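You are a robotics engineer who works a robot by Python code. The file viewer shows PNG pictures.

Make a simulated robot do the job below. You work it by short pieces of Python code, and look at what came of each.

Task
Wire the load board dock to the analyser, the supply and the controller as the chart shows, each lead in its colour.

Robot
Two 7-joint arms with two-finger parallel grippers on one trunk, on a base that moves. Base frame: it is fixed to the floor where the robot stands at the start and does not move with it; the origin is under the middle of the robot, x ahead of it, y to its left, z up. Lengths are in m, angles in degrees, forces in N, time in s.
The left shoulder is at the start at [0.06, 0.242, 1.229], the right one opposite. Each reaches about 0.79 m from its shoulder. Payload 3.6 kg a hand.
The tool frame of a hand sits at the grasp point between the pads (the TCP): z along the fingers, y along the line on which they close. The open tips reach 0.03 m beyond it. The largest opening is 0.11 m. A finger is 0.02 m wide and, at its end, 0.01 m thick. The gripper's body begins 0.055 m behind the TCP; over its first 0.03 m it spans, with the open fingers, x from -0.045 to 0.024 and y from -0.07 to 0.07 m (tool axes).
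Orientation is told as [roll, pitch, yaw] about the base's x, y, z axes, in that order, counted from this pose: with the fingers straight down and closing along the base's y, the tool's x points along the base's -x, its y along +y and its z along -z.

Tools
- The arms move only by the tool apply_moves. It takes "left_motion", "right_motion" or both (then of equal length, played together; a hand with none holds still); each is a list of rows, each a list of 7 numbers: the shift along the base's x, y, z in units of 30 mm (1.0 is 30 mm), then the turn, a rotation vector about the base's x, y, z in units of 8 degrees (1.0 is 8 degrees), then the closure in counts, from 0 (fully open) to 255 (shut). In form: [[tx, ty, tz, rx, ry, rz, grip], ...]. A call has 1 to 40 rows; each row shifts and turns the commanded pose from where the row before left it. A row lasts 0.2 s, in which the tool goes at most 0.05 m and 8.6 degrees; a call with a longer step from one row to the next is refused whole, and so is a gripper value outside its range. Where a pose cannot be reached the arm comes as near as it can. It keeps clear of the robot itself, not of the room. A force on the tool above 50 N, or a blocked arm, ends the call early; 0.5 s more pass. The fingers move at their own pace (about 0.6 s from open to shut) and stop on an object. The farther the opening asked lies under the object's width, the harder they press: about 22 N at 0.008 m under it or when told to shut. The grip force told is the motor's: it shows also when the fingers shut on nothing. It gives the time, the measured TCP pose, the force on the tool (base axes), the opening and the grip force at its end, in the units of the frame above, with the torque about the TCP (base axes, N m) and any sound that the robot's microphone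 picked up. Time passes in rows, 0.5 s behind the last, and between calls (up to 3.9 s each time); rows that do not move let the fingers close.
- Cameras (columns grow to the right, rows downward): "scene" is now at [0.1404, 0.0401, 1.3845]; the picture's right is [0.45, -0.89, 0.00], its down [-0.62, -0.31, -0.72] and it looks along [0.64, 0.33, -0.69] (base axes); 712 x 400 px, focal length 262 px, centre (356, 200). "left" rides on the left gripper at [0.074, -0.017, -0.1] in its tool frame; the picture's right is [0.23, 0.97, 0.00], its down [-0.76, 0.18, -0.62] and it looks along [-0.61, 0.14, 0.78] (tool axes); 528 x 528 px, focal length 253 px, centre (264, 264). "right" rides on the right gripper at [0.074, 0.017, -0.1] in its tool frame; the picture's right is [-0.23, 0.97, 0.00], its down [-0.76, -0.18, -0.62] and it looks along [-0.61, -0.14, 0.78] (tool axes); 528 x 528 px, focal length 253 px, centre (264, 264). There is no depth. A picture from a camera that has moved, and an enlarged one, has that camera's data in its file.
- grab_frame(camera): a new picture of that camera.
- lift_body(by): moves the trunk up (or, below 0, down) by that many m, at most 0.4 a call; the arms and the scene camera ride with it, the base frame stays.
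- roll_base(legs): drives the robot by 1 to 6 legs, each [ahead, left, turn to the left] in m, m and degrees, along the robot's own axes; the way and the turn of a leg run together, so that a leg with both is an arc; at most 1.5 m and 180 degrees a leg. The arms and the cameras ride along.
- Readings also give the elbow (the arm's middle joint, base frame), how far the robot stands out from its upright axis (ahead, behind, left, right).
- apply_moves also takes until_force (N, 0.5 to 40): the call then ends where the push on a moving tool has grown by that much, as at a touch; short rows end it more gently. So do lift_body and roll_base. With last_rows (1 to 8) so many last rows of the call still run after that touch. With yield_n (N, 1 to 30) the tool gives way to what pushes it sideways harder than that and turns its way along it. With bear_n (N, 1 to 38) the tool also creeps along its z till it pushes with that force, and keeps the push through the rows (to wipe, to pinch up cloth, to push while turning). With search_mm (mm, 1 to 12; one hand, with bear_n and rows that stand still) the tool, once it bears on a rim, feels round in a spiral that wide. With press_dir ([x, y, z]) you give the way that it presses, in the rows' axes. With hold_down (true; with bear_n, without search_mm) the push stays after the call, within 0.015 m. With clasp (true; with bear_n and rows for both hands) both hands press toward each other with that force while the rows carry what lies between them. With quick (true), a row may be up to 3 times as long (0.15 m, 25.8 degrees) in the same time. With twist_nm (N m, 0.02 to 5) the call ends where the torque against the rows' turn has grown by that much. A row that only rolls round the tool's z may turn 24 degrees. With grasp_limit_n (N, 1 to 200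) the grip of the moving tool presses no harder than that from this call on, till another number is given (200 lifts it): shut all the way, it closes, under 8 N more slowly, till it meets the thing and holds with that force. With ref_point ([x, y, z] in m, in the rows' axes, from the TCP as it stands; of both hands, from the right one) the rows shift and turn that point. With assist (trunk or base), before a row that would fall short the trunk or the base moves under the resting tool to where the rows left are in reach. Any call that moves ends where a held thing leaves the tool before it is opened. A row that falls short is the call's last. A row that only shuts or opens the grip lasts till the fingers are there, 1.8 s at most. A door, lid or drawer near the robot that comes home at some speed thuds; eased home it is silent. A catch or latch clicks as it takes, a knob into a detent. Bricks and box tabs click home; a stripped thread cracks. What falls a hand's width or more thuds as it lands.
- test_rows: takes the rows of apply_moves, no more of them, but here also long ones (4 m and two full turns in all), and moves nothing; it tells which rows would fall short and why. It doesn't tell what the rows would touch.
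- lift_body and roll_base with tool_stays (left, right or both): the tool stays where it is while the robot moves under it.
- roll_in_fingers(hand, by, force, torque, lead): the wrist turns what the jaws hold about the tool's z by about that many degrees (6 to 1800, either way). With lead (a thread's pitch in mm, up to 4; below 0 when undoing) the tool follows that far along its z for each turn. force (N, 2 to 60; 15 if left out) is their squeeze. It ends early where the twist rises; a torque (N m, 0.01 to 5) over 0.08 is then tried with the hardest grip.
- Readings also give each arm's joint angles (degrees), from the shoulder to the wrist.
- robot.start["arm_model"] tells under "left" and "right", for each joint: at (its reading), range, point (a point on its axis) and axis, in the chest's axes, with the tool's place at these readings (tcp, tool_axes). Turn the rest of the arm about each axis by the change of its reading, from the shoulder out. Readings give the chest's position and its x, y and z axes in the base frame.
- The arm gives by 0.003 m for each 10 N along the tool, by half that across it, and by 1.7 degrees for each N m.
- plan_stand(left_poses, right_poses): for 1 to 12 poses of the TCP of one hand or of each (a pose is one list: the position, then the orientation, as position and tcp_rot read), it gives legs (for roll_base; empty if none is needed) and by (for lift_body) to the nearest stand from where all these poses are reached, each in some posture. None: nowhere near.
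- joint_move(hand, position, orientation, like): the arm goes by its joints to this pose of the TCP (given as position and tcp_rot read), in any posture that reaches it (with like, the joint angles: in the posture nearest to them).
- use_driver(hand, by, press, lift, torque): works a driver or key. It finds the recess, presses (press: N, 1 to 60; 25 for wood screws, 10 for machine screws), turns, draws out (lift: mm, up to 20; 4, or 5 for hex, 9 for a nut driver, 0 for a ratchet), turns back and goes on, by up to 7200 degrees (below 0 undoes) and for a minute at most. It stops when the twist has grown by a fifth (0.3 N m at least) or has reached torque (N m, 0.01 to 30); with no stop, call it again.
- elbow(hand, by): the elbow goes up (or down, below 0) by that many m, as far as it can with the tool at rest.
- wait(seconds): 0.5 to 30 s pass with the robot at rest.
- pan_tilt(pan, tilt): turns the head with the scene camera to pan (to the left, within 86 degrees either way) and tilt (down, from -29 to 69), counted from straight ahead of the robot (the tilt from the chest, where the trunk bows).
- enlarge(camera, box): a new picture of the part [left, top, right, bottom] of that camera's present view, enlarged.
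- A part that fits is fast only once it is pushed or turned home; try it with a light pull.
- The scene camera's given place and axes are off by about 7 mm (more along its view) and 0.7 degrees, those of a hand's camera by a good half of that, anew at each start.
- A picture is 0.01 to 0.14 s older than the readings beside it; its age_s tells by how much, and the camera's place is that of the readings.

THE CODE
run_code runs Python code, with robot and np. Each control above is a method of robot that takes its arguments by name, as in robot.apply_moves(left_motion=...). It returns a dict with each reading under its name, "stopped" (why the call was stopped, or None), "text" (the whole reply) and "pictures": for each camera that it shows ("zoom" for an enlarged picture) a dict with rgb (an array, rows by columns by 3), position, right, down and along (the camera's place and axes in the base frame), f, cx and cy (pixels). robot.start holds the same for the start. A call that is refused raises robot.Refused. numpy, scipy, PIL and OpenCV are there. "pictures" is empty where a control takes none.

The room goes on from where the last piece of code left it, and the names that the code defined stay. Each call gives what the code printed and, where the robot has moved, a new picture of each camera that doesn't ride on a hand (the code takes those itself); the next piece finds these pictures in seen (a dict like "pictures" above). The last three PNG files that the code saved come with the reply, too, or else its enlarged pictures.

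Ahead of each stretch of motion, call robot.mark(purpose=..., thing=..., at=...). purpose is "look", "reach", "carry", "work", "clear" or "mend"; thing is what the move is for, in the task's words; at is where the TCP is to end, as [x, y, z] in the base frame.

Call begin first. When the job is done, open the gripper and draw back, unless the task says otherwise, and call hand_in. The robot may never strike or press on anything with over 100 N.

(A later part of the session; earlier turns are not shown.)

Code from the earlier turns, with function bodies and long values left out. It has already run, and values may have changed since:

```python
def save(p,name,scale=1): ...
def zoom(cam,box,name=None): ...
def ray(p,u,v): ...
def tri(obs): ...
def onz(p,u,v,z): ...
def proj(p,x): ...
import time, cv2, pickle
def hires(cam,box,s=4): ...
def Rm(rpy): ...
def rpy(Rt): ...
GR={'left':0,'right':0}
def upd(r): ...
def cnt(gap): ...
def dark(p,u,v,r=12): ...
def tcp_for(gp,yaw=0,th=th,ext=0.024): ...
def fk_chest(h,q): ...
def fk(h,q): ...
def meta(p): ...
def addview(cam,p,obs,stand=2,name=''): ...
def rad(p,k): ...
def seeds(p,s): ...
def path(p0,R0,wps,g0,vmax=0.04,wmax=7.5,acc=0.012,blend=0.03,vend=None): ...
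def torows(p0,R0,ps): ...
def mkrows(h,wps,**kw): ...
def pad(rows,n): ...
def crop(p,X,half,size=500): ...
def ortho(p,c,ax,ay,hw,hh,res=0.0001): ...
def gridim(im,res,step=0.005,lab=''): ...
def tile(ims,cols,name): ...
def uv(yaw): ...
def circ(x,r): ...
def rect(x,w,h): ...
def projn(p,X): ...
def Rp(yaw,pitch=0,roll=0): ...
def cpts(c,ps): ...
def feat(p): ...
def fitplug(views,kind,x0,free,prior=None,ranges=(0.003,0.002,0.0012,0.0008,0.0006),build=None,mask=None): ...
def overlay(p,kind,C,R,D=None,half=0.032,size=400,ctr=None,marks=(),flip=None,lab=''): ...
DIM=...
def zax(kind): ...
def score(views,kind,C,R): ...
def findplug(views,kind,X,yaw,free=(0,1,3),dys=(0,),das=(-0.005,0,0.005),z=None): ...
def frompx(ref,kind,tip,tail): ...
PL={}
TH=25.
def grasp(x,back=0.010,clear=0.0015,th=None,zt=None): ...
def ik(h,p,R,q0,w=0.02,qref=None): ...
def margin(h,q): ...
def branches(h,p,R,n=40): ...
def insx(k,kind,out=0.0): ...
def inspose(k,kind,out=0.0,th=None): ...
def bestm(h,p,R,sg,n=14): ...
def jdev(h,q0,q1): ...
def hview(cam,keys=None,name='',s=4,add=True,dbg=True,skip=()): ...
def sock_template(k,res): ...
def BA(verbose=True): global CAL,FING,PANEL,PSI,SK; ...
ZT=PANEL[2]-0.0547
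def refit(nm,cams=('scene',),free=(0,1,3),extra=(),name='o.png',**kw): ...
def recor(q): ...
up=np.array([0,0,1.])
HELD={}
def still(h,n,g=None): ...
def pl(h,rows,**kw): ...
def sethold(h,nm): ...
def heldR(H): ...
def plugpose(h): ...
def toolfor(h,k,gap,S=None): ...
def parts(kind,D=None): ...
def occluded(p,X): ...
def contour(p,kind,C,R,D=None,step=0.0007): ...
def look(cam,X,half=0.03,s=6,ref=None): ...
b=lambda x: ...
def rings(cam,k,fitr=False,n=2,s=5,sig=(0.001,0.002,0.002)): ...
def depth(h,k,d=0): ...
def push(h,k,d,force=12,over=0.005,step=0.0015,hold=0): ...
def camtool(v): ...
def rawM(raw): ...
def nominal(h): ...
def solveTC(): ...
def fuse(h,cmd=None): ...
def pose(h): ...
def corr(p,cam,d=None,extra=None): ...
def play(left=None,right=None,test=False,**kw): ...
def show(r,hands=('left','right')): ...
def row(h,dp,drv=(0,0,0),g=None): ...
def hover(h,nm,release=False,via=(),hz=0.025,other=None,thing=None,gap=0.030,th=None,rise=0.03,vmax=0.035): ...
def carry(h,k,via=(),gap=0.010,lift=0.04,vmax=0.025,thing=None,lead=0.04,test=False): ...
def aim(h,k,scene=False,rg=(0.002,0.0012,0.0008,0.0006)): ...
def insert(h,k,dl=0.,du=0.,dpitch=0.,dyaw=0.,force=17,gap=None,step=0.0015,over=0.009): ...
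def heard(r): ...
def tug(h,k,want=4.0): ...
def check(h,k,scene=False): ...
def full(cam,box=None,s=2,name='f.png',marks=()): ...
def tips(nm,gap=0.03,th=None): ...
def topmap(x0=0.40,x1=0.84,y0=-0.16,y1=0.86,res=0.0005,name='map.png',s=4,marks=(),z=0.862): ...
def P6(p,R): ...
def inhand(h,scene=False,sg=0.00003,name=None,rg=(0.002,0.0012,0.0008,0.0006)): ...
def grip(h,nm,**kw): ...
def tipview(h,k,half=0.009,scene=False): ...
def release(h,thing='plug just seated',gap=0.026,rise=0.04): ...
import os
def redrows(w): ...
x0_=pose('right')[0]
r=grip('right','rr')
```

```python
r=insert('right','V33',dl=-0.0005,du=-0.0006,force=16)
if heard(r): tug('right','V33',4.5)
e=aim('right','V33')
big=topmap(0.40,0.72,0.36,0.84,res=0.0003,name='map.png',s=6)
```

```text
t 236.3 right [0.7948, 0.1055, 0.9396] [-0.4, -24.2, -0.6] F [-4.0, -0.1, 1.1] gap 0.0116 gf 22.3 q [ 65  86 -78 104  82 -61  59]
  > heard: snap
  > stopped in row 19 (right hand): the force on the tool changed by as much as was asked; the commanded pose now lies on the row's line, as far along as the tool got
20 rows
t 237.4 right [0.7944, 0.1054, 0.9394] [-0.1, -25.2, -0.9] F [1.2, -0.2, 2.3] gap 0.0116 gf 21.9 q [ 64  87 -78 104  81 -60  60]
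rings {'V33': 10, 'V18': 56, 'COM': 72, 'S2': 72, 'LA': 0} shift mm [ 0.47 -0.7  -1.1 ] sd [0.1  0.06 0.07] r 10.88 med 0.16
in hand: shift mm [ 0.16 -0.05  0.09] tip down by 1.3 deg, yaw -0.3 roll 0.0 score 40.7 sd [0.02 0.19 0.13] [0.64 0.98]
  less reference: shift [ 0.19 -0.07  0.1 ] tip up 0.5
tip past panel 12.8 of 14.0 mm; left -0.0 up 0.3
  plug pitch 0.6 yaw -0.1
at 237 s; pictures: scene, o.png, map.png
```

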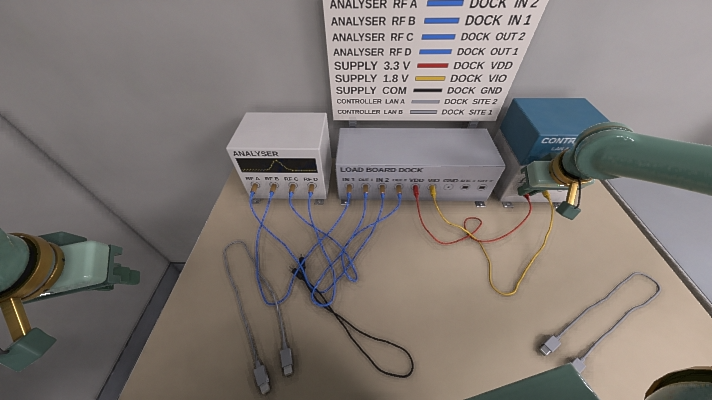

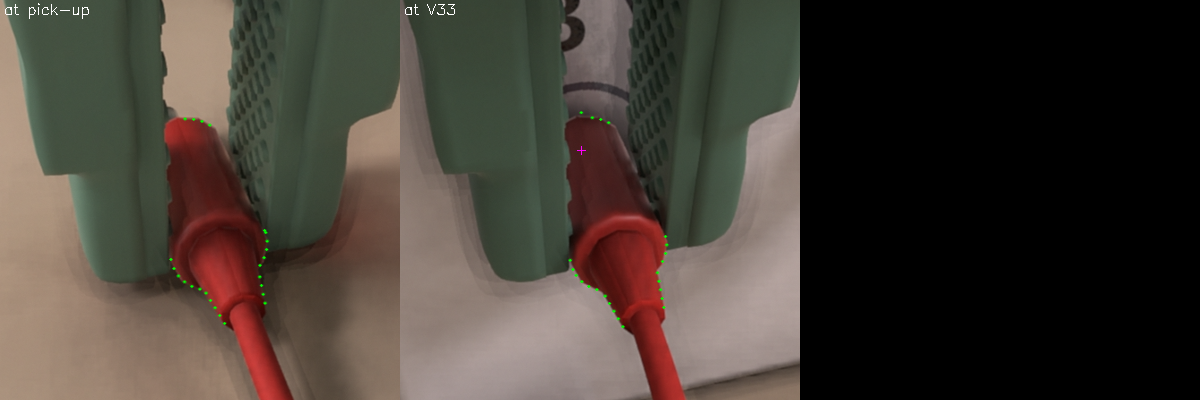

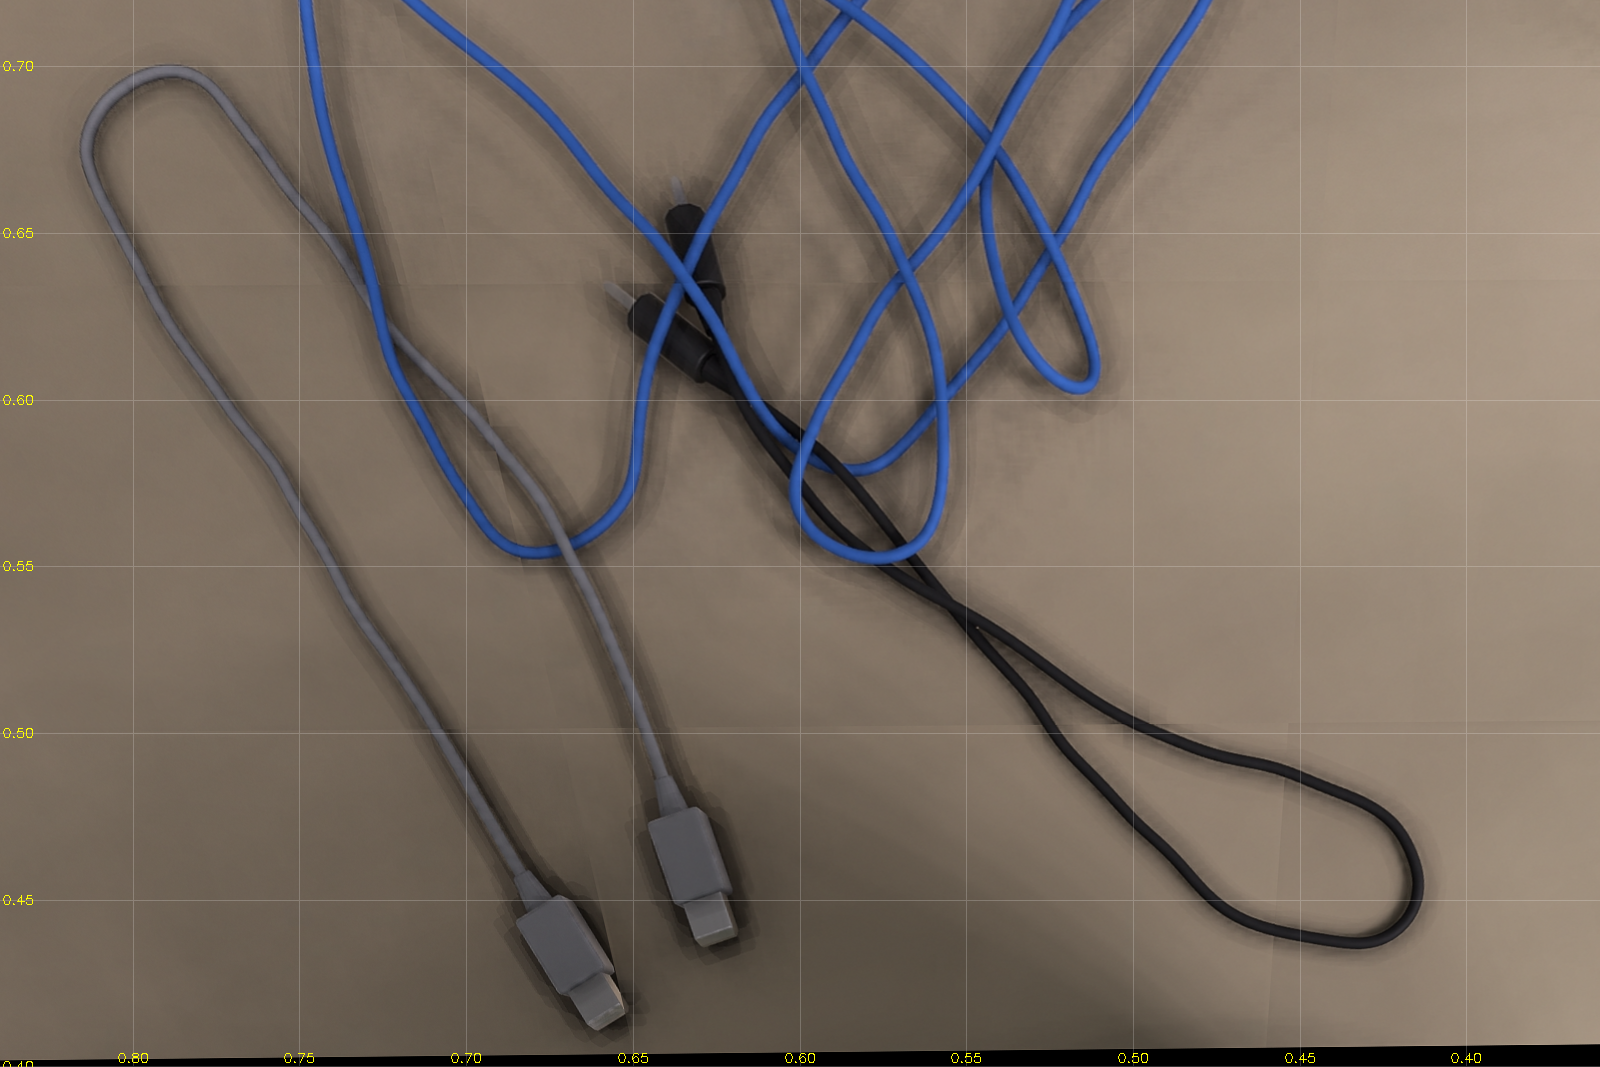

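```python
x0_=pose('right')[0]; r=tug('right','V33',4.5)
if r['right_force'][0]>2 and abs(pose('right')[0][0]-x0_[0])<0.0015:
    w=release('right','plug in supply 3.3 V')
    robot.mark(purpose='reach',thing='black lead, by its cable',at=[0.438,0.44,0.89])
    r=pl('right',mkrows('right',w+[(np.array([0.60,0.38,0.99]),Rm([0,-12,55]),cnt(0.02))],vmax=0.04,acc=0.01))
    r=upd(robot.roll_base(legs=[[0,0,-15]])); print(r['robot x, y, heading']); r=upd(robot.pan_tilt(pan=0,tilt=52)); fuse('left'); fuse('right'); show(r)
    pl('right',mkrows('right',[(np.array([0.44,0.44,0.93]),Rm([0,0,90]),cnt(0.02)),(np.array([0.438,0.44,0.89]),Rm([0,0,90]),cnt(0.02)),(np.array([0.438,0.40,0.92]),Rm([0,0,90]),255),(np.array([0.45,0.25,0.93]),Rm([0,0,85]),255),(np.array([0.47,0.0,0.93]),Rm([0,0,85]),255)]),test=True)
```

```text
t 238.1 right [0.7943, 0.1054, 0.9393] [0.0, -25.3, -0.9] F [7.4, 0.1, 1.1] gap 0.0117 gf 21.9 q [ 64  87 -78 105  80 -59  60]
t 239.6 right [0.7932, 0.1054, 0.9411] [0.0, -25.3, -0.9] F [0.2, 0.6, 0.8] gap 0.0265 gf 0.0 q [ 64  87 -78 105  81 -60  60]
t 242.5 right [0.5965, 0.3809, 0.9894] [0.2, -11.7, 54.8] F [0.3, -0.2, -0.3] gap 0.0194 gf 0.1 q [  73   62  -79  144  100 -102   72]
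[0.2336, 0.4851, 0.2]
t 245.0 left [0.6185, 0.7792, 1.0299] [0.1, -19.6, 0.2] F [0.0, 1.0, -0.3] gap 0.0254 gf 0.1 q [ 82  74 -80 138  97 -98  94]
t 245.0 right [0.5573, 0.2901, 0.9901] [0.1, -11.8, 39.8] F [1.0, -0.3, 0.0] gap 0.0194 gf 0.1 q [  73   62  -79  144  100 -102   72]
23 rows: right hand would fall short: row 3, 4, 12, 13, 14, 15, 16, 17, 18, 19, 20, 21, 22 (row 3: joint 4 at its end (1 is at the shoulder); short by 0.023 m and 6.0 degrees; another posture of the arm reaches the last pose; with assist the robot looks for a place from which the rows are in reach)
at 245 s; pictures: scene
```

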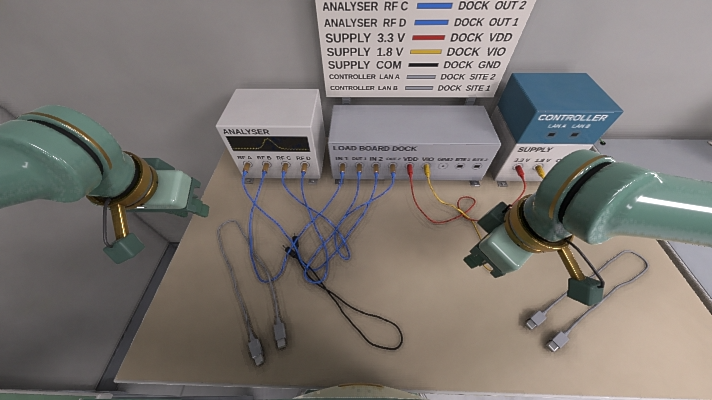

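```python
r=upd(robot.lift_body(by=0.10,tool_stays='right')); fuse('left'); fuse('right'); show(r); print(r['chest position'],r['chest axes'])
pl('right',mkrows('right',[(np.array([0.44,0.44,0.93]),Rm([0,0,90]),cnt(0.02)),(np.array([0.438,0.44,0.89]),Rm([0,0,90]),cnt(0.02)),(np.array([0.438,0.40,0.915]),Rm([0,0,90]),255),(np.array([0.455,0.25,0.92]),Rm([0,0,85]),255),(np.array([0.47,0.0,0.92]),Rm([0,0,85]),255)]),test=True)
big=topmap(0.40,0.56,0.36,0.60,res=0.0003,name='map.png',s=6)
```

```text
t 247.2 left [0.6196, 0.7783, 1.1281] [0.1, -19.6, 0.1] F [-0.1, 0.4, 0.4] gap 0.0254 gf 0.0 q [  69   71  -68  133   99 -103   93]
t 247.2 right [0.5574, 0.29, 0.9897] [0.1, -11.8, 39.8] F [0.2, 0.1, 0.7] gap 0.0194 gf 0.1 q [ 57  58 -84 131  79 -89  62]
[0.2478, 0.4874, 1.3311] [[0.9988, 0.0024, -0.0498], [-0.0024, 1.0, 0.0], [0.0498, 0.0002, 0.9988]]
23 rows: every row is in reach
at 247 s; pictures: scene, map.png
```

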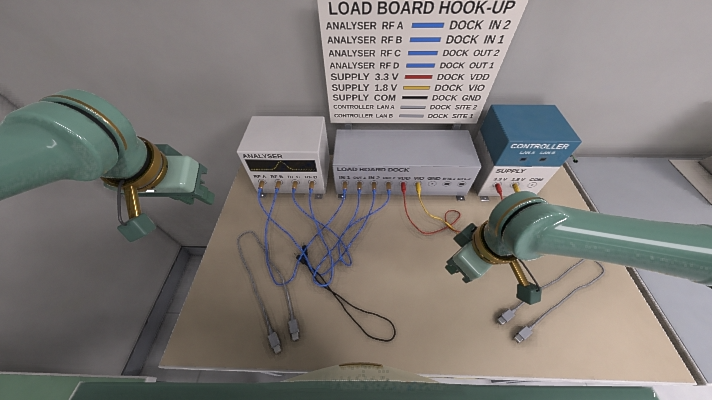

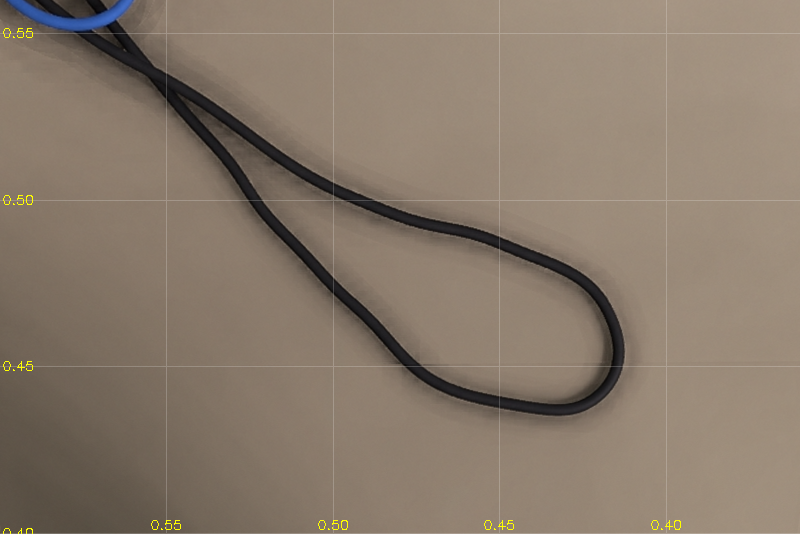

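```python
def pinch(h,xy,yaw,gap=0.018,via=(),thing='',th=0):
    R=Rm([0,-th,yaw]); g=cnt(gap); K=np.array([*xy,ZT]); pt=K-R@np.array([0.01 if th else 0,0,0.03])
    robot.mark(purpose='reach',thing=thing,at=list(map(float,pt)))
    pl(h,mkrows(h,[(np.array(p,float),Rv,g) for p,Rv in via]+[(pt+up*0.04,R,g),(pt+up*0.009,R,g)],vmax=0.035,acc=0.01,vend=0.005))
    v=look(h,K,half=0.035); q=crop(v,K,0.03,450); im=q['rgb'].copy(); p,Rr=pose(h)
    for sx in(-1,1):
        for sy in(-1,1):
            u=proj(q,pt+R@np.array([sx*0.01,sy*gap/2,0.03])); cv2.drawMarker(im,(int(u[0]),int(u[1])),(255,0,255),cv2.MARKER_CROSS,9,1)
    tile([im[::-1,::-1]],1,'o.png'); return pt,R
def pinch2(h,pt,R):
    g=GR[h]; p0,R0=pose(h); ps=[(pt+up*z,R,g) for z in np.arange(0.006,-0.0051,-0.0012)]
    pl(h,torows(p0,R0,ps)+[row(h,up*0.0006)],until_force=2.5,last_rows=1)
    return pl(h,still(h,1,255))
pt,Rk=pinch('right',(0.439,0.447),80,thing='black lead, by its cable')
```

```text
t 249.9 right [0.4385, 0.4461, 0.8988] [0.0, 0.2, 80.1] F [-0.1, -0.3, -0.2] gap 0.0184 gf 0.0 q [  50   20 -102  118   76 -106   57]
at 250 s; pictures: scene, o.png
```

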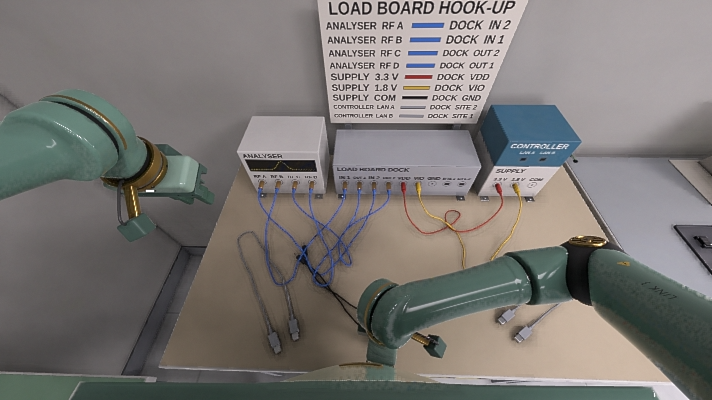

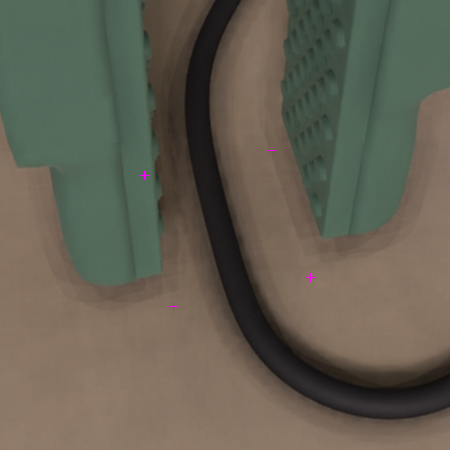

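```python
r=pinch2('right',pt,Rk)
if 0.0003<r['right_finger_gap']<0.005:
    p0,R0=pose('right')
    robot.mark(purpose='work',thing='black lead: draw it out from under the blue leads',at=[0.46,0.05,0.92])
    r=pl('right',mkrows('right',[(np.array([0.43,0.41,0.91]),R0,255),(np.array([0.425,0.27,0.925]),Rm([0,0,70]),255)],vmax=0.008,acc=0.005),until_force=4)
    big=topmap(0.40,0.80,0.2,0.84,res=0.0005,name='map.png',s=5)
```

```text
t 252.3 right [0.4379, 0.4458, 0.8901] [0.0, 0.0, 80.1] F [-0.5, -1.0, -0.1] gap 0.0184 gf 0.1 q [  49   21 -102  118   74 -105   56]
  > a touch in row 8; it went on from row 11
t 252.9 right [0.4382, 0.4458, 0.8898] [0.0, -0.1, 79.6] F [-1.2, -0.7, -0.1] gap 0.0025 gf 22.3 q [  49   21 -102  117   74 -105   56]
t 260.8 right [0.4253, 0.2701, 0.9248] [0.0, 0.0, 70.3] F [0.1, 0.9, -0.8] gap 0.0025 gf 22.1 q [  50   59 -102  139   65  -93   46]
at 261 s; pictures: scene, map.png
```

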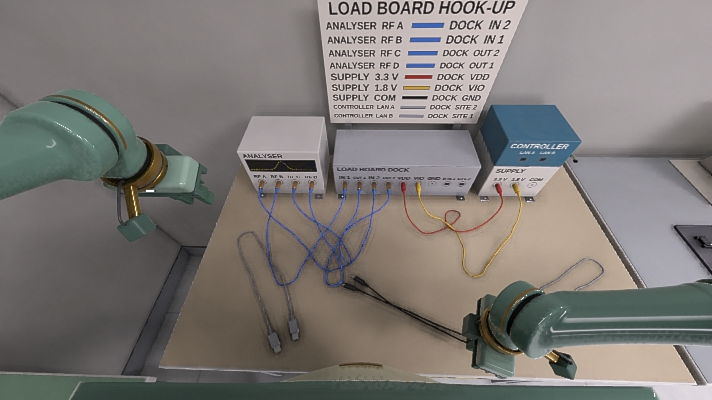

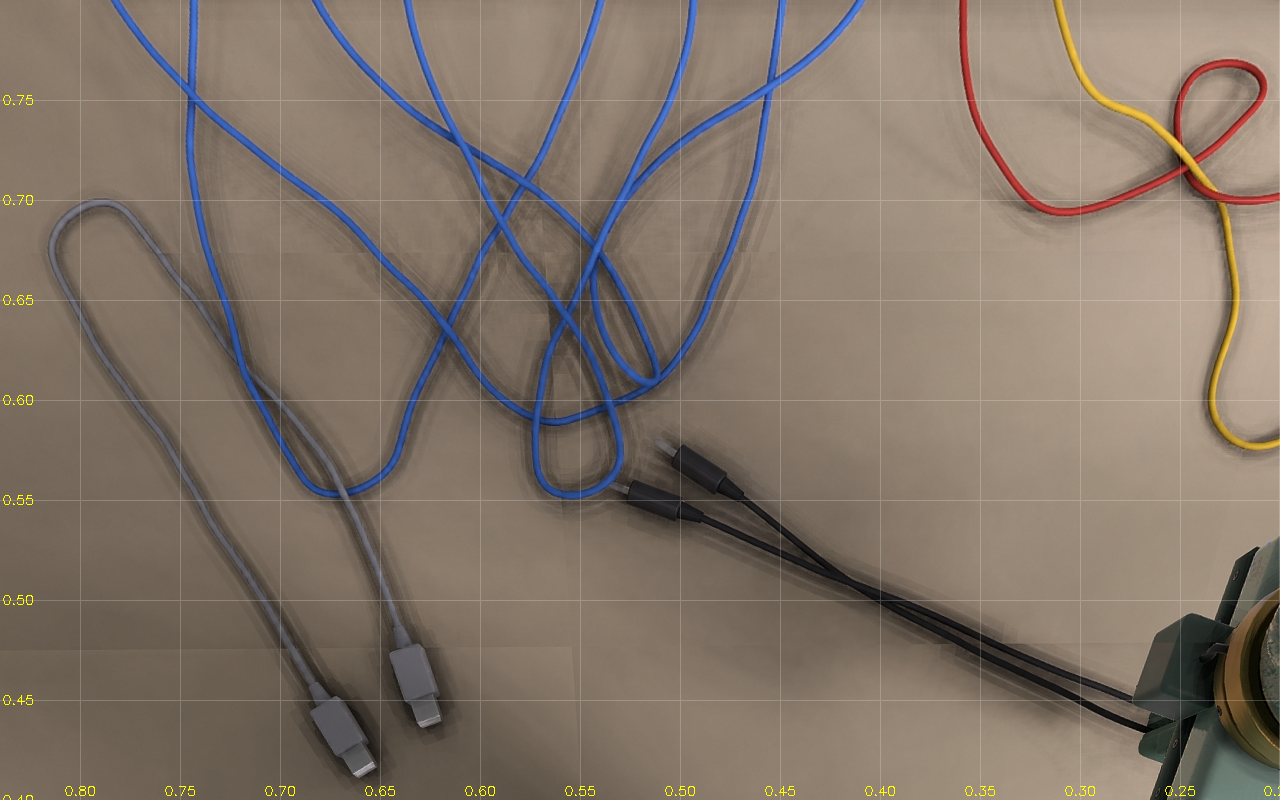

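```python
PL['kr'][1][:4]=[0.5495,0.513,zax('ban'),68]; PL['kl'][1][:4]=[0.565,0.491,zax('ban'),58]
p0,R0=pose('right')
robot.mark(purpose='clear',thing='black cable',at=[0.437,0.268,0.93])
r=pl('right',mkrows('right',[(np.array([0.437,0.266,0.895]),R0,255)],vmax=0.02,acc=0.008)+still('right',1,cnt(0.018)))
refit('kr',dys=(-4,0,4),das=(-0.003,0,0.003),name='a.png'); refit('kl',dys=(-4,0,4),das=(-0.003,0,0.003),name='b.png')
p0,R0=pose('right'); pg,Rg=grasp(PL['kr'][1])
r=hover('right','kr',via=[(p0+[0.005,0,0.04],R0),(pg+[-0.01,-0.02,0.055],None)],thing='black lead, for GND',gap=0.018,hz=0.02)
xs=PL['kr'][1].copy(); vs=refit('kr',cams=('right',),das=(0,0.002)); x=PL['kr'][1]
v=look('right',x[:3],half=0.045); tile([overlay(v,'ban',x[:3],Rp(*x[3:6]),size=600,half=0.04,marks=tips('kr',0.018))],1,'o.png'); os.remove('a.png'); os.remove('b.png')
```

```text
t 262.2 right [0.4378, 0.2659, 0.8948] [0.1, 0.1, 70.2] F [0.3, -0.2, 0.2] gap 0.0177 gf 0.0 q [  48   57 -102  132   62  -87   41]
kr [ 0.5492  0.5129  0.8657 73.5681  0.    ] moved [-0.3 -0.1  0. ] score 10.4
kl [ 0.5624  0.4896  0.8657 54.2856  0.    ] moved [-2.6 -1.4  0. ] score 8.7
t 265.7 right [0.5454, 0.5001, 0.9113] [0.1, -25.1, 73.6] F [-0.2, 0.3, -0.1] gap 0.0177 gf 0.2 q [ 50  25 -92 109  60 -71  35]
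kr [ 0.5494  0.5121  0.8657 77.5866  0.    ] moved [ 0.2 -0.8  0. ] score 8.7
at 266 s; pictures: scene, o.png
```

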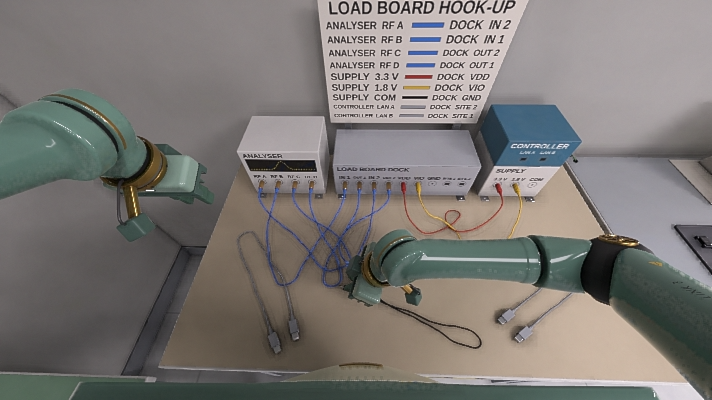

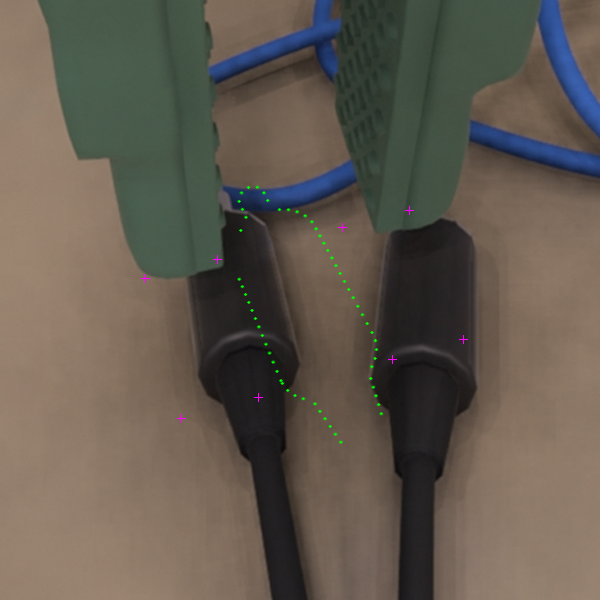

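```python
q=crop(v,x[:3],0.04,600); fl=lambda u,v_:(600-u,600-v_)
def fromboot(q,kind,boot,other):
    a=onz(q,*boot,zax(kind)); b=onz(q,*other,zax(kind)); d=b-a; yaw=np.degrees(np.arctan2(d[1],d[0])); return a+uv(yaw)[0]*(0.012+DIM[kind]['L']/2),yaw
ims=[]
for nm,bt,ot in(('kr',(262,450),(228,235)),('kl',(419,468),(428,250))):
    X,yaw=fromboot(q,'ban',fl(*bt),fl(*ot)); xx,s=findplug([v],'ban',X,yaw,dys=(-3,0,3),das=(-0.002,0,0.002)); print(nm,X,yaw,xx,s); PL[nm]=('ban',xx)
    ims.append(overlay(v,'ban',xx[:3],Rp(*xx[3:6]),size=500,half=0.035,marks=tips(nm,0.016)))
A,B=PL['kr'][1],PL['kl'][1]; a_,n_=uv(A[3])
for s_ in(-0.0128,0,0.0128):
    P=B[:3]+uv(B[3])[0]*s_-A[:3]; print('along %.1f lateral %.1f'%(P@a_*1000,P@n_*1000),end=' | ')
tile(ims,2,'o.png')
```

```text
kr [0.5419 0.5152 0.8657] 69.24411089965619 [ 0.5422  0.516   0.8657 69.6555  0.      0.    ] 21.746450424194336
kl [0.5612 0.5    0.8657] 53.66770422585631 [ 0.5615  0.5002  0.8657 53.2638  0.      0.    ] 22.756135940551758
along -20.4 lateral 20.1 | along -8.1 lateral 23.7 | along 4.2 lateral 27.3 |
at 266 s; pictures: o.png
```

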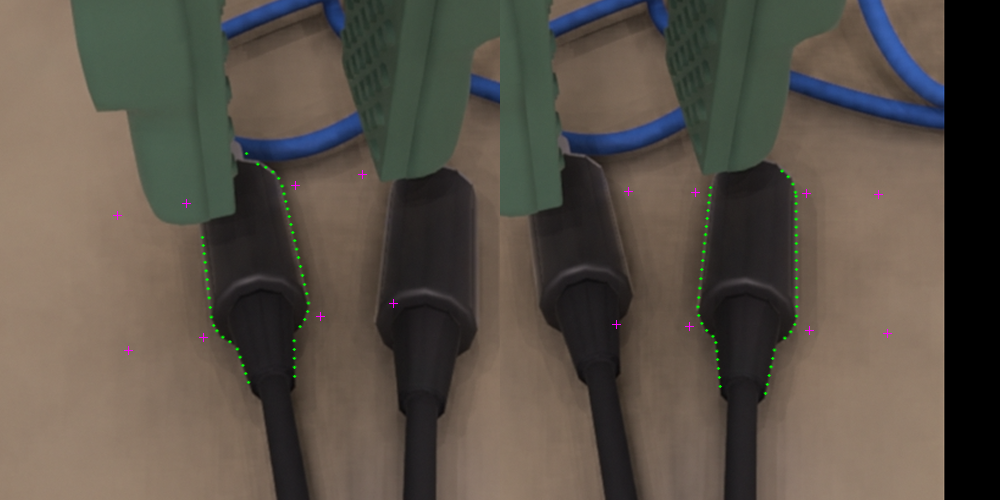

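```python
x=PL['kr'][1]; a_,n_=uv(x[3]); x[:3]-=a_*0.0008; xo=x.copy(); xo[:3]-=n_*0.0015
pg,Rg=grasp(xo,clear=0.0018); g=GR['right']
r=pl('right',mkrows('right',[(pg+up*0.016,Rg,g),(pg,Rg,g)],vmax=0.008,acc=0.005,vend=0.003,blend=0.004)+still('right',2,g))
v=look('right',x[:3],half=0.04); tile([overlay(v,'ban',x[:3],Rp(*x[3:6]),size=500,half=0.035)],1,'o.png')
```

```text
t 267.1 right [0.5361, 0.5038, 0.8929] [0.1, -25.1, 69.7] F [0.9, -0.1, 0.4] gap 0.0177 gf 0.0 q [ 46  24 -92 108  55 -71  40]
at 267 s; pictures: scene, o.png
```

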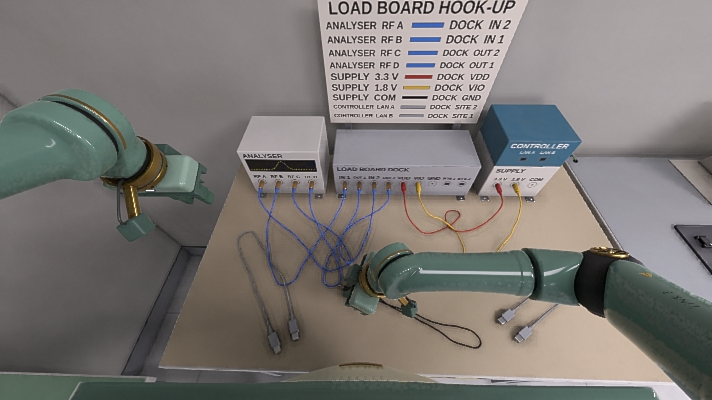

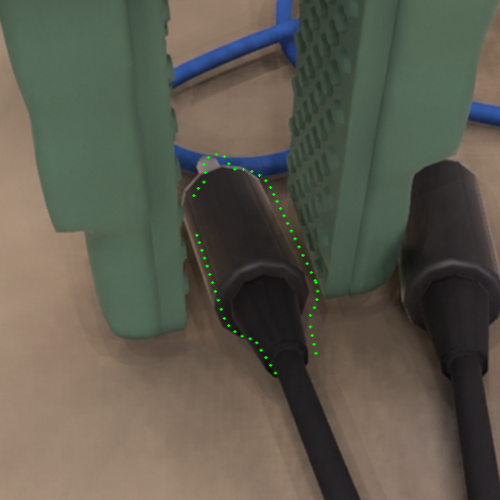

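```python
def closeref(h,nm):
    kind,x=PL[nm]; r=pl(h,still(h,1,255)); sethold(h,nm); H=HELD[h]
    C,Rw=plugpose(h); v=look(h,C,half=0.033); p,R=pose(h); best=None
    for da in(0,-0.002,0.002):
        C2=C+Rw[:,0]*da; xx,i=fitplug([v],kind,[*C2[:2],zax(kind),rpy(R)[2],0,0],[0,1,3],prior={3:(rpy(R)[2],1.0)},ranges=(0.002,0.0012,0.0008,0.0006)); s=score([v],kind,xx[:3],Rp(*xx[3:6]))
        if best is None or s>best[0]: best=(s,xx)
    xx=best[1]; H['c0']=R.T@(xx[:3]-p); H['c']=H['c0'].copy(); H['yaw']=(xx[3]-rpy(R)[2]+180)%360-180; H['bias']=None
    print('ref c0',(H['c0']*1000).round(2),'yaw %.1f'%H['yaw'],'score %.1f'%best[0])
    inhand(h); H['bias']=(H['c']-H['c0'],H['th']-H['th0']); H.update(c=H['c0'].copy(),th=H['th0'],yaw=0.,roll=0.)
    H['refim']=overlay(v,kind,*plugpose(h),size=400,half=0.028,lab='at pick-up'); return r
def grip(h,nm,clear=0.0018,back=0.010,th=None):
    kind,x=PL[nm]; pg,Rg=grasp(x,clear=clear,back=back,th=th); g=GR[h]
    r=pl(h,mkrows(h,[(pg,Rg,g)],vmax=0.012,acc=0.006,vend=0.003)+still(h,1,g))
    if r[h+'_force'][2]>4: print('something under the tips'); return r
    return closeref(h,nm)
r=closeref('right','kr')
if 0.008<r['right_finger_gap']<0.0135:
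    via=[(np.array([0.58,0.43,0.99]),Rm([0,-TH,55])),(np.array([0.69,0.31,0.99]),Rm([0,-TH,12]))]
    t=carry('right','GND',gap=0.008,lift=0.03,via=via,vmax=0.035,test=True)
    if 'every row' in t['text']:
        carry('right','GND',gap=0.008,lift=0.03,via=via,vmax=0.035); e=aim('right','GND'); tipview('right','GND',scene=True)
```

```text
t 267.7 right [0.5366, 0.5039, 0.8928] [0.1, -25.1, 69.7] F [-0.5, -0.7, 1.5] gap 0.0115 gf 21.9 q [ 46  24 -92 108  55 -71  40]
held {'nm': 'kr', 'kind': 'ban', 'c': array([-0.0001,  0.    ,  0.03  ]), 'th': np.float64(25.084074657895773), 'yaw': 0.0, 'roll': 0.0, 'c0': array([-0.0001,  0.    ,  0.03  ]), 'th0': np.float64(25.084074657895773)}
ref c0 [-1.21 -0.44 30.53] yaw 0.0 score 32.7
in hand: shift mm [-0.21  0.18 -0.1 ] tip down by 1.8 deg, yaw 0.8 roll 0.0 score 35.8 sd [0.02 0.16 0.11] [0.61 0.92]
19 rows: every row is in reach
t 271.7 right [0.7757, 0.2862, 0.9418] [-0.1, -25.1, -1.0] F [-1.2, 0.1, -0.3] gap 0.0118 gf 21.7 q [ 55  34 -74  85  61 -78  78]
rings {'GND': 25, 'S1': 26, 'VIO': 53, 'S2': 72, 'VDD': 56} shift mm [ 0.16 -0.13  0.27] sd [0.12 0.05 0.08] r 10.88 med 0.32
in hand: shift mm [-0.01  0.23  0.03] tip down by 0.7 deg, yaw 1.0 roll 0.0 score 41.7 sd [0.02 0.21 0.14] [0.74 1.05]
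  less reference: shift [0.19 0.05 0.12] tip up -1.1
tip past panel -7.9 of 14.0 mm; left 0.2 up -1.2
  plug pitch -1.1 yaw 0.9
at 272 s; pictures: scene, o.png, t.png
```

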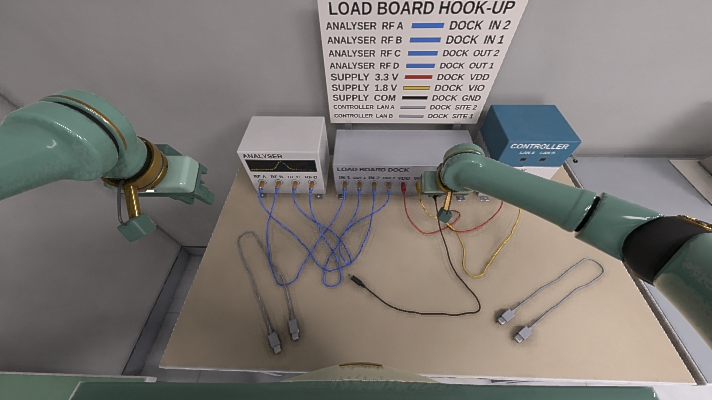

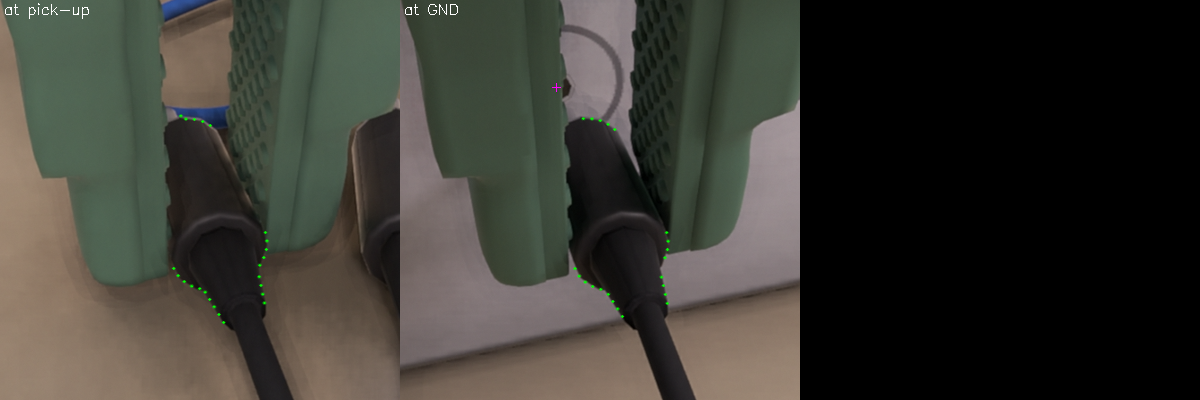

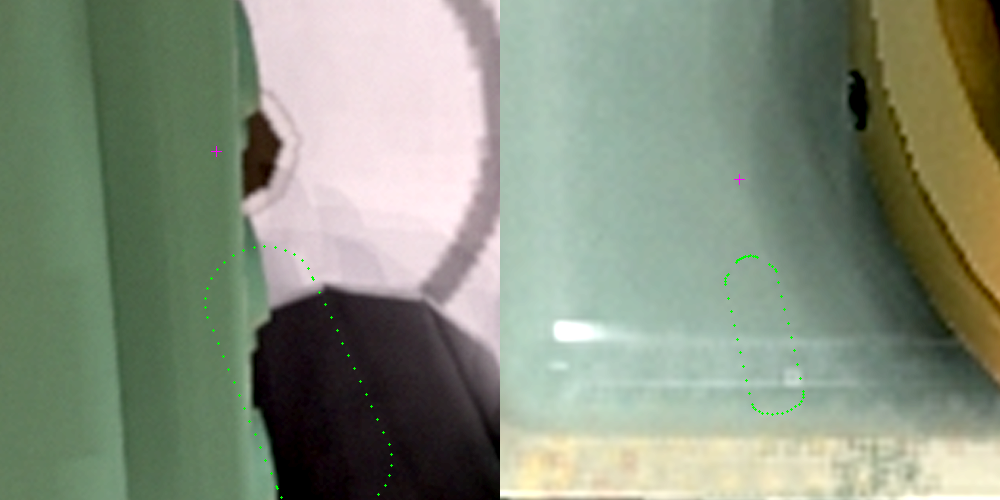

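```python
r=insert('right','GND',dl=0.0,du=0.0006,force=16)
if heard(r): tug('right','GND',5.5)
e=aim('right','GND')
sv=refit('kl',dys=(-8,0,8),das=(-0.004,0,0.004),name='s.png')
```

```text
t 276.3 right [0.7987, 0.2861, 0.9404] [-0.4, -24.7, -0.9] F [-5.0, -1.1, 1.6] gap 0.0118 gf 22.3 q [ 57  31 -73  78  63 -76  73]
  > heard: snap
  > stopped in row 20 (right hand): the force on the tool changed by as much as was asked; the commanded pose now lies on the row's line, as far along as the tool got
20 rows
t 277.3 right [0.7984, 0.2861, 0.9401] [-0.3, -25.1, -0.8] F [4.4, 0.8, -2.1] gap 0.0118 gf 21.9 q [ 57  32 -73  79  62 -76  74]
rings {'GND': 10, 'S1': 58, 'VIO': 53, 'S2': 72, 'VDD': 54} shift mm [ 0.99 -0.7  -0.12] sd [0.1  0.05 0.07] r 10.88 med 0.19
in hand: shift mm [-0.02  0.17  0.01] tip down by 1.1 deg, yaw 0.4 roll 0.0 score 38.0 sd [0.02 0.22 0.14] [0.76 1.09]
  less reference: shift [ 0.19 -0.    0.11] tip up -0.7
tip past panel 13.9 of 14.0 mm; left -0.1 up -0.7
  plug pitch -0.6 yaw 0.4
kl [ 0.5625  0.4988  0.8657 56.8849  0.    ] moved [ 0.9 -1.4  0. ] score 18.3
at 277 s; pictures: scene, o.png, s.png
```

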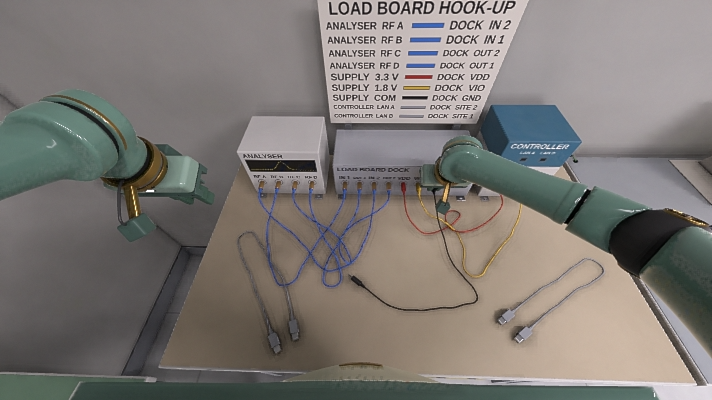

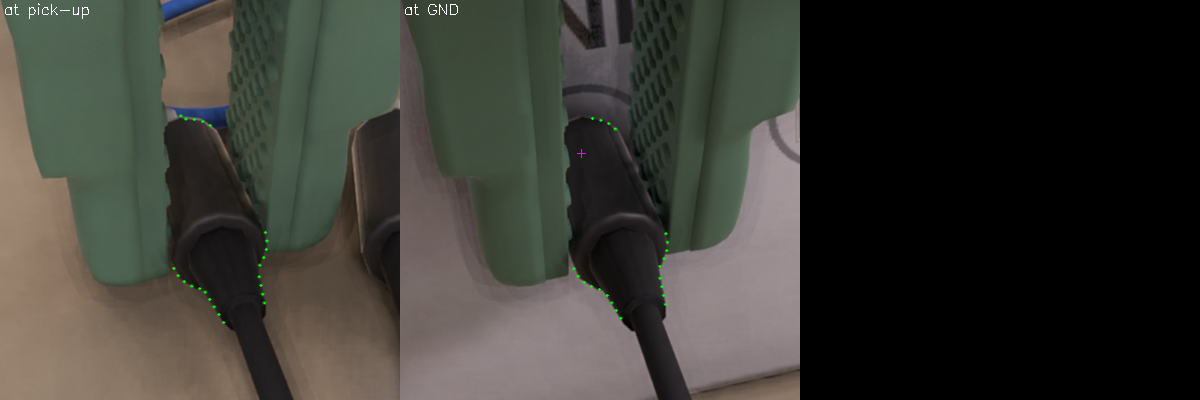

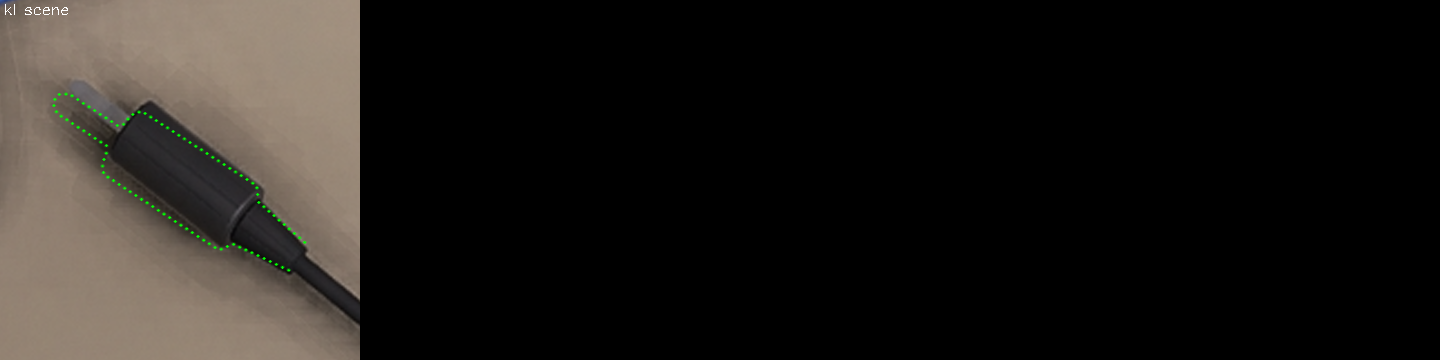

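```python
q=crop(sv[0],PL['kl'][1][:3],0.032,360); X,yaw=fromboot(q,'ban',(299,260),(78,88)); xx,s=findplug(sv,'ban',X,yaw,das=(0,)); print(X,yaw,xx,s); PL['kl']=('ban',xx)
pg,Rg=grasp(xx)
r=hover('right','kl',release=True,via=[(np.array([0.68,0.36,0.99]),Rm([0,-TH,15])),(pg+[0.01,-0.01,0.06],None)],thing='other plug of the black lead, for COM',gap=0.026,rise=0.04,vmax=0.04)
xs=PL['kl'][1].copy(); vs=refit('kl',cams=('right',),das=(0,0.002))
```

```text
[0.5636 0.4973 0.8657] 52.074350987421504 [ 0.5636  0.4976  0.8657 51.5294  0.      0.    ] 29.556360244750977
t 278.8 right [0.7987, 0.2862, 0.94] [-0.4, -25.0, -0.8] F [0.2, -1.1, -1.1] gap 0.0257 gf 0.1 q [ 57  32 -73  79  62 -76  74]
t 282.0 right [0.5533, 0.4876, 0.9167] [0.3, -24.9, 51.3] F [-0.3, 0.3, 0.0] gap 0.0257 gf 0.0 q [ 46  25 -89 113  52 -81  63]
kl [ 0.5648  0.4978  0.8657 52.0008  0.    ] moved [1.2 0.3 0. ] score 25.8
at 282 s; pictures: scene, o.png
```

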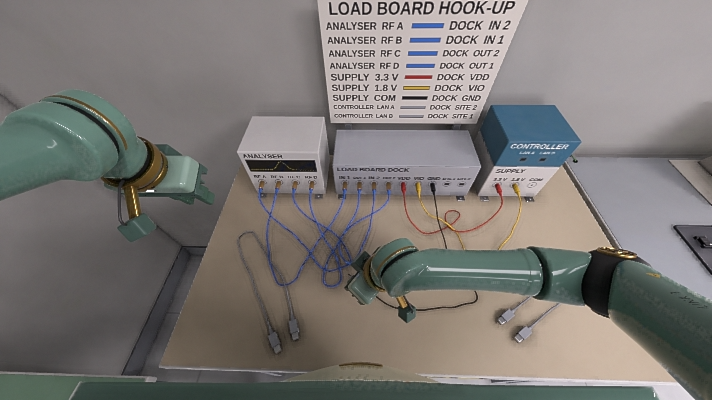

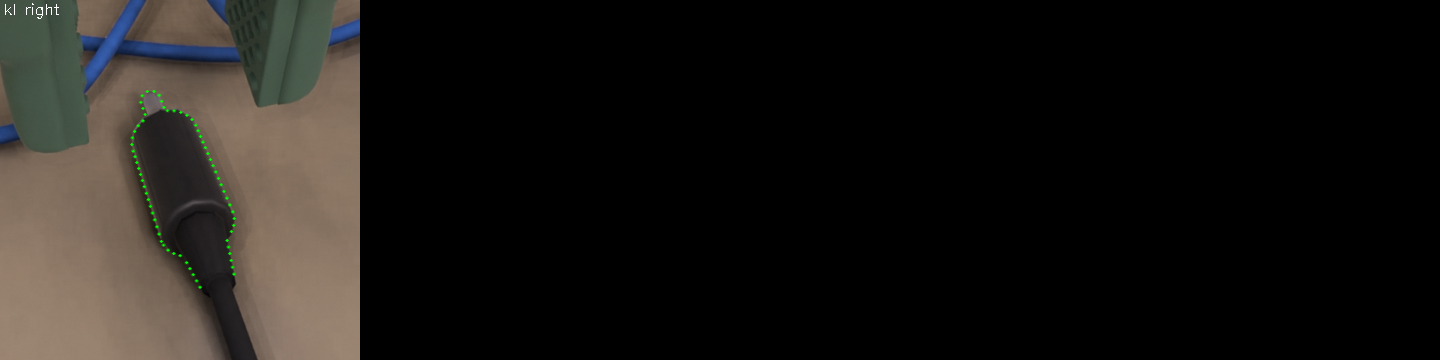

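```python
PL['kl'][1][:2]=[0.5643,0.4975]
r=grip('right','kl')
if 0.008<r['right_finger_gap']<0.0135:
    via=[(np.array([0.61,0.45,1.02]),Rm([0,-TH,40])),(np.array([0.715,0.25,1.10]),Rm([0,-TH,10])),(np.array([0.715,0.04,1.02]),Rm([0,-TH,0]))]
    t=carry('right','COM',gap=0.008,lift=0.03,via=via,vmax=0.035,test=True)
    if 'every row' in t['text']:
        carry('right','COM',gap=0.008,lift=0.03,via=via,vmax=0.035); e=aim('right','COM'); tipview('right','COM',scene=True)
```

```text
t 283.3 right [0.555, 0.4861, 0.8926] [0.0, -25.1, 51.8] F [0.6, 0.1, 1.0] gap 0.0257 gf 0.0 q [ 44  25 -90 109  48 -77  60]
t 283.9 right [0.5552, 0.4863, 0.8928] [0.0, -25.1, 51.8] F [0.5, 0.4, 1.2] gap 0.0114 gf 21.7 q [ 44  25 -90 109  48 -76  60]
held {'nm': 'kl', 'kind': 'ban', 'c': array([-0.0015,  0.    ,  0.0302]), 'th': np.float64(25.12506505308822), 'yaw': 0.0, 'roll': 0.0, 'c0': array([-0.0015,  0.    ,  0.0302]), 'th0': np.float64(25.12506505308822)}
ref c0 [-1.43 -0.03 30.15] yaw 0.2 score 26.9
in hand: shift mm [-0.   -0.08 -0.01] tip down by -0.9 deg, yaw -0.1 roll 0.0 score 28.4 sd [0.02 0.18 0.14] [0.6  1.03]
28 rows: every row is in reach
t 289.6 right [0.7689, 0.0106, 0.9405] [-0.1, -25.1, -0.9] F [-0.4, 0.1, 0.1] gap 0.0114 gf 22.2 q [ 52  58 -68  69  83 -54  28]
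rings {'COM': 26, 'V18': 56, 'V33': 56, 'LB': 1} shift mm [ 1.21 -0.25  0.26] sd [0.19 0.05 0.1 ] r 10.88 med 0.09
in hand: shift mm [ 0.08 -0.22  0.02] tip down by -0.7 deg, yaw -0.4 roll 0.0 score 41.5 sd [0.02 0.19 0.11] [0.61 0.82]
  less reference: shift [ 0.08 -0.13  0.03] tip up 0.2
tip past panel -10.0 of 14.0 mm; left -0.2 up -0.3
  plug pitch 0.2 yaw -0.4
at 290 s; pictures: scene, o.png, t.png
```

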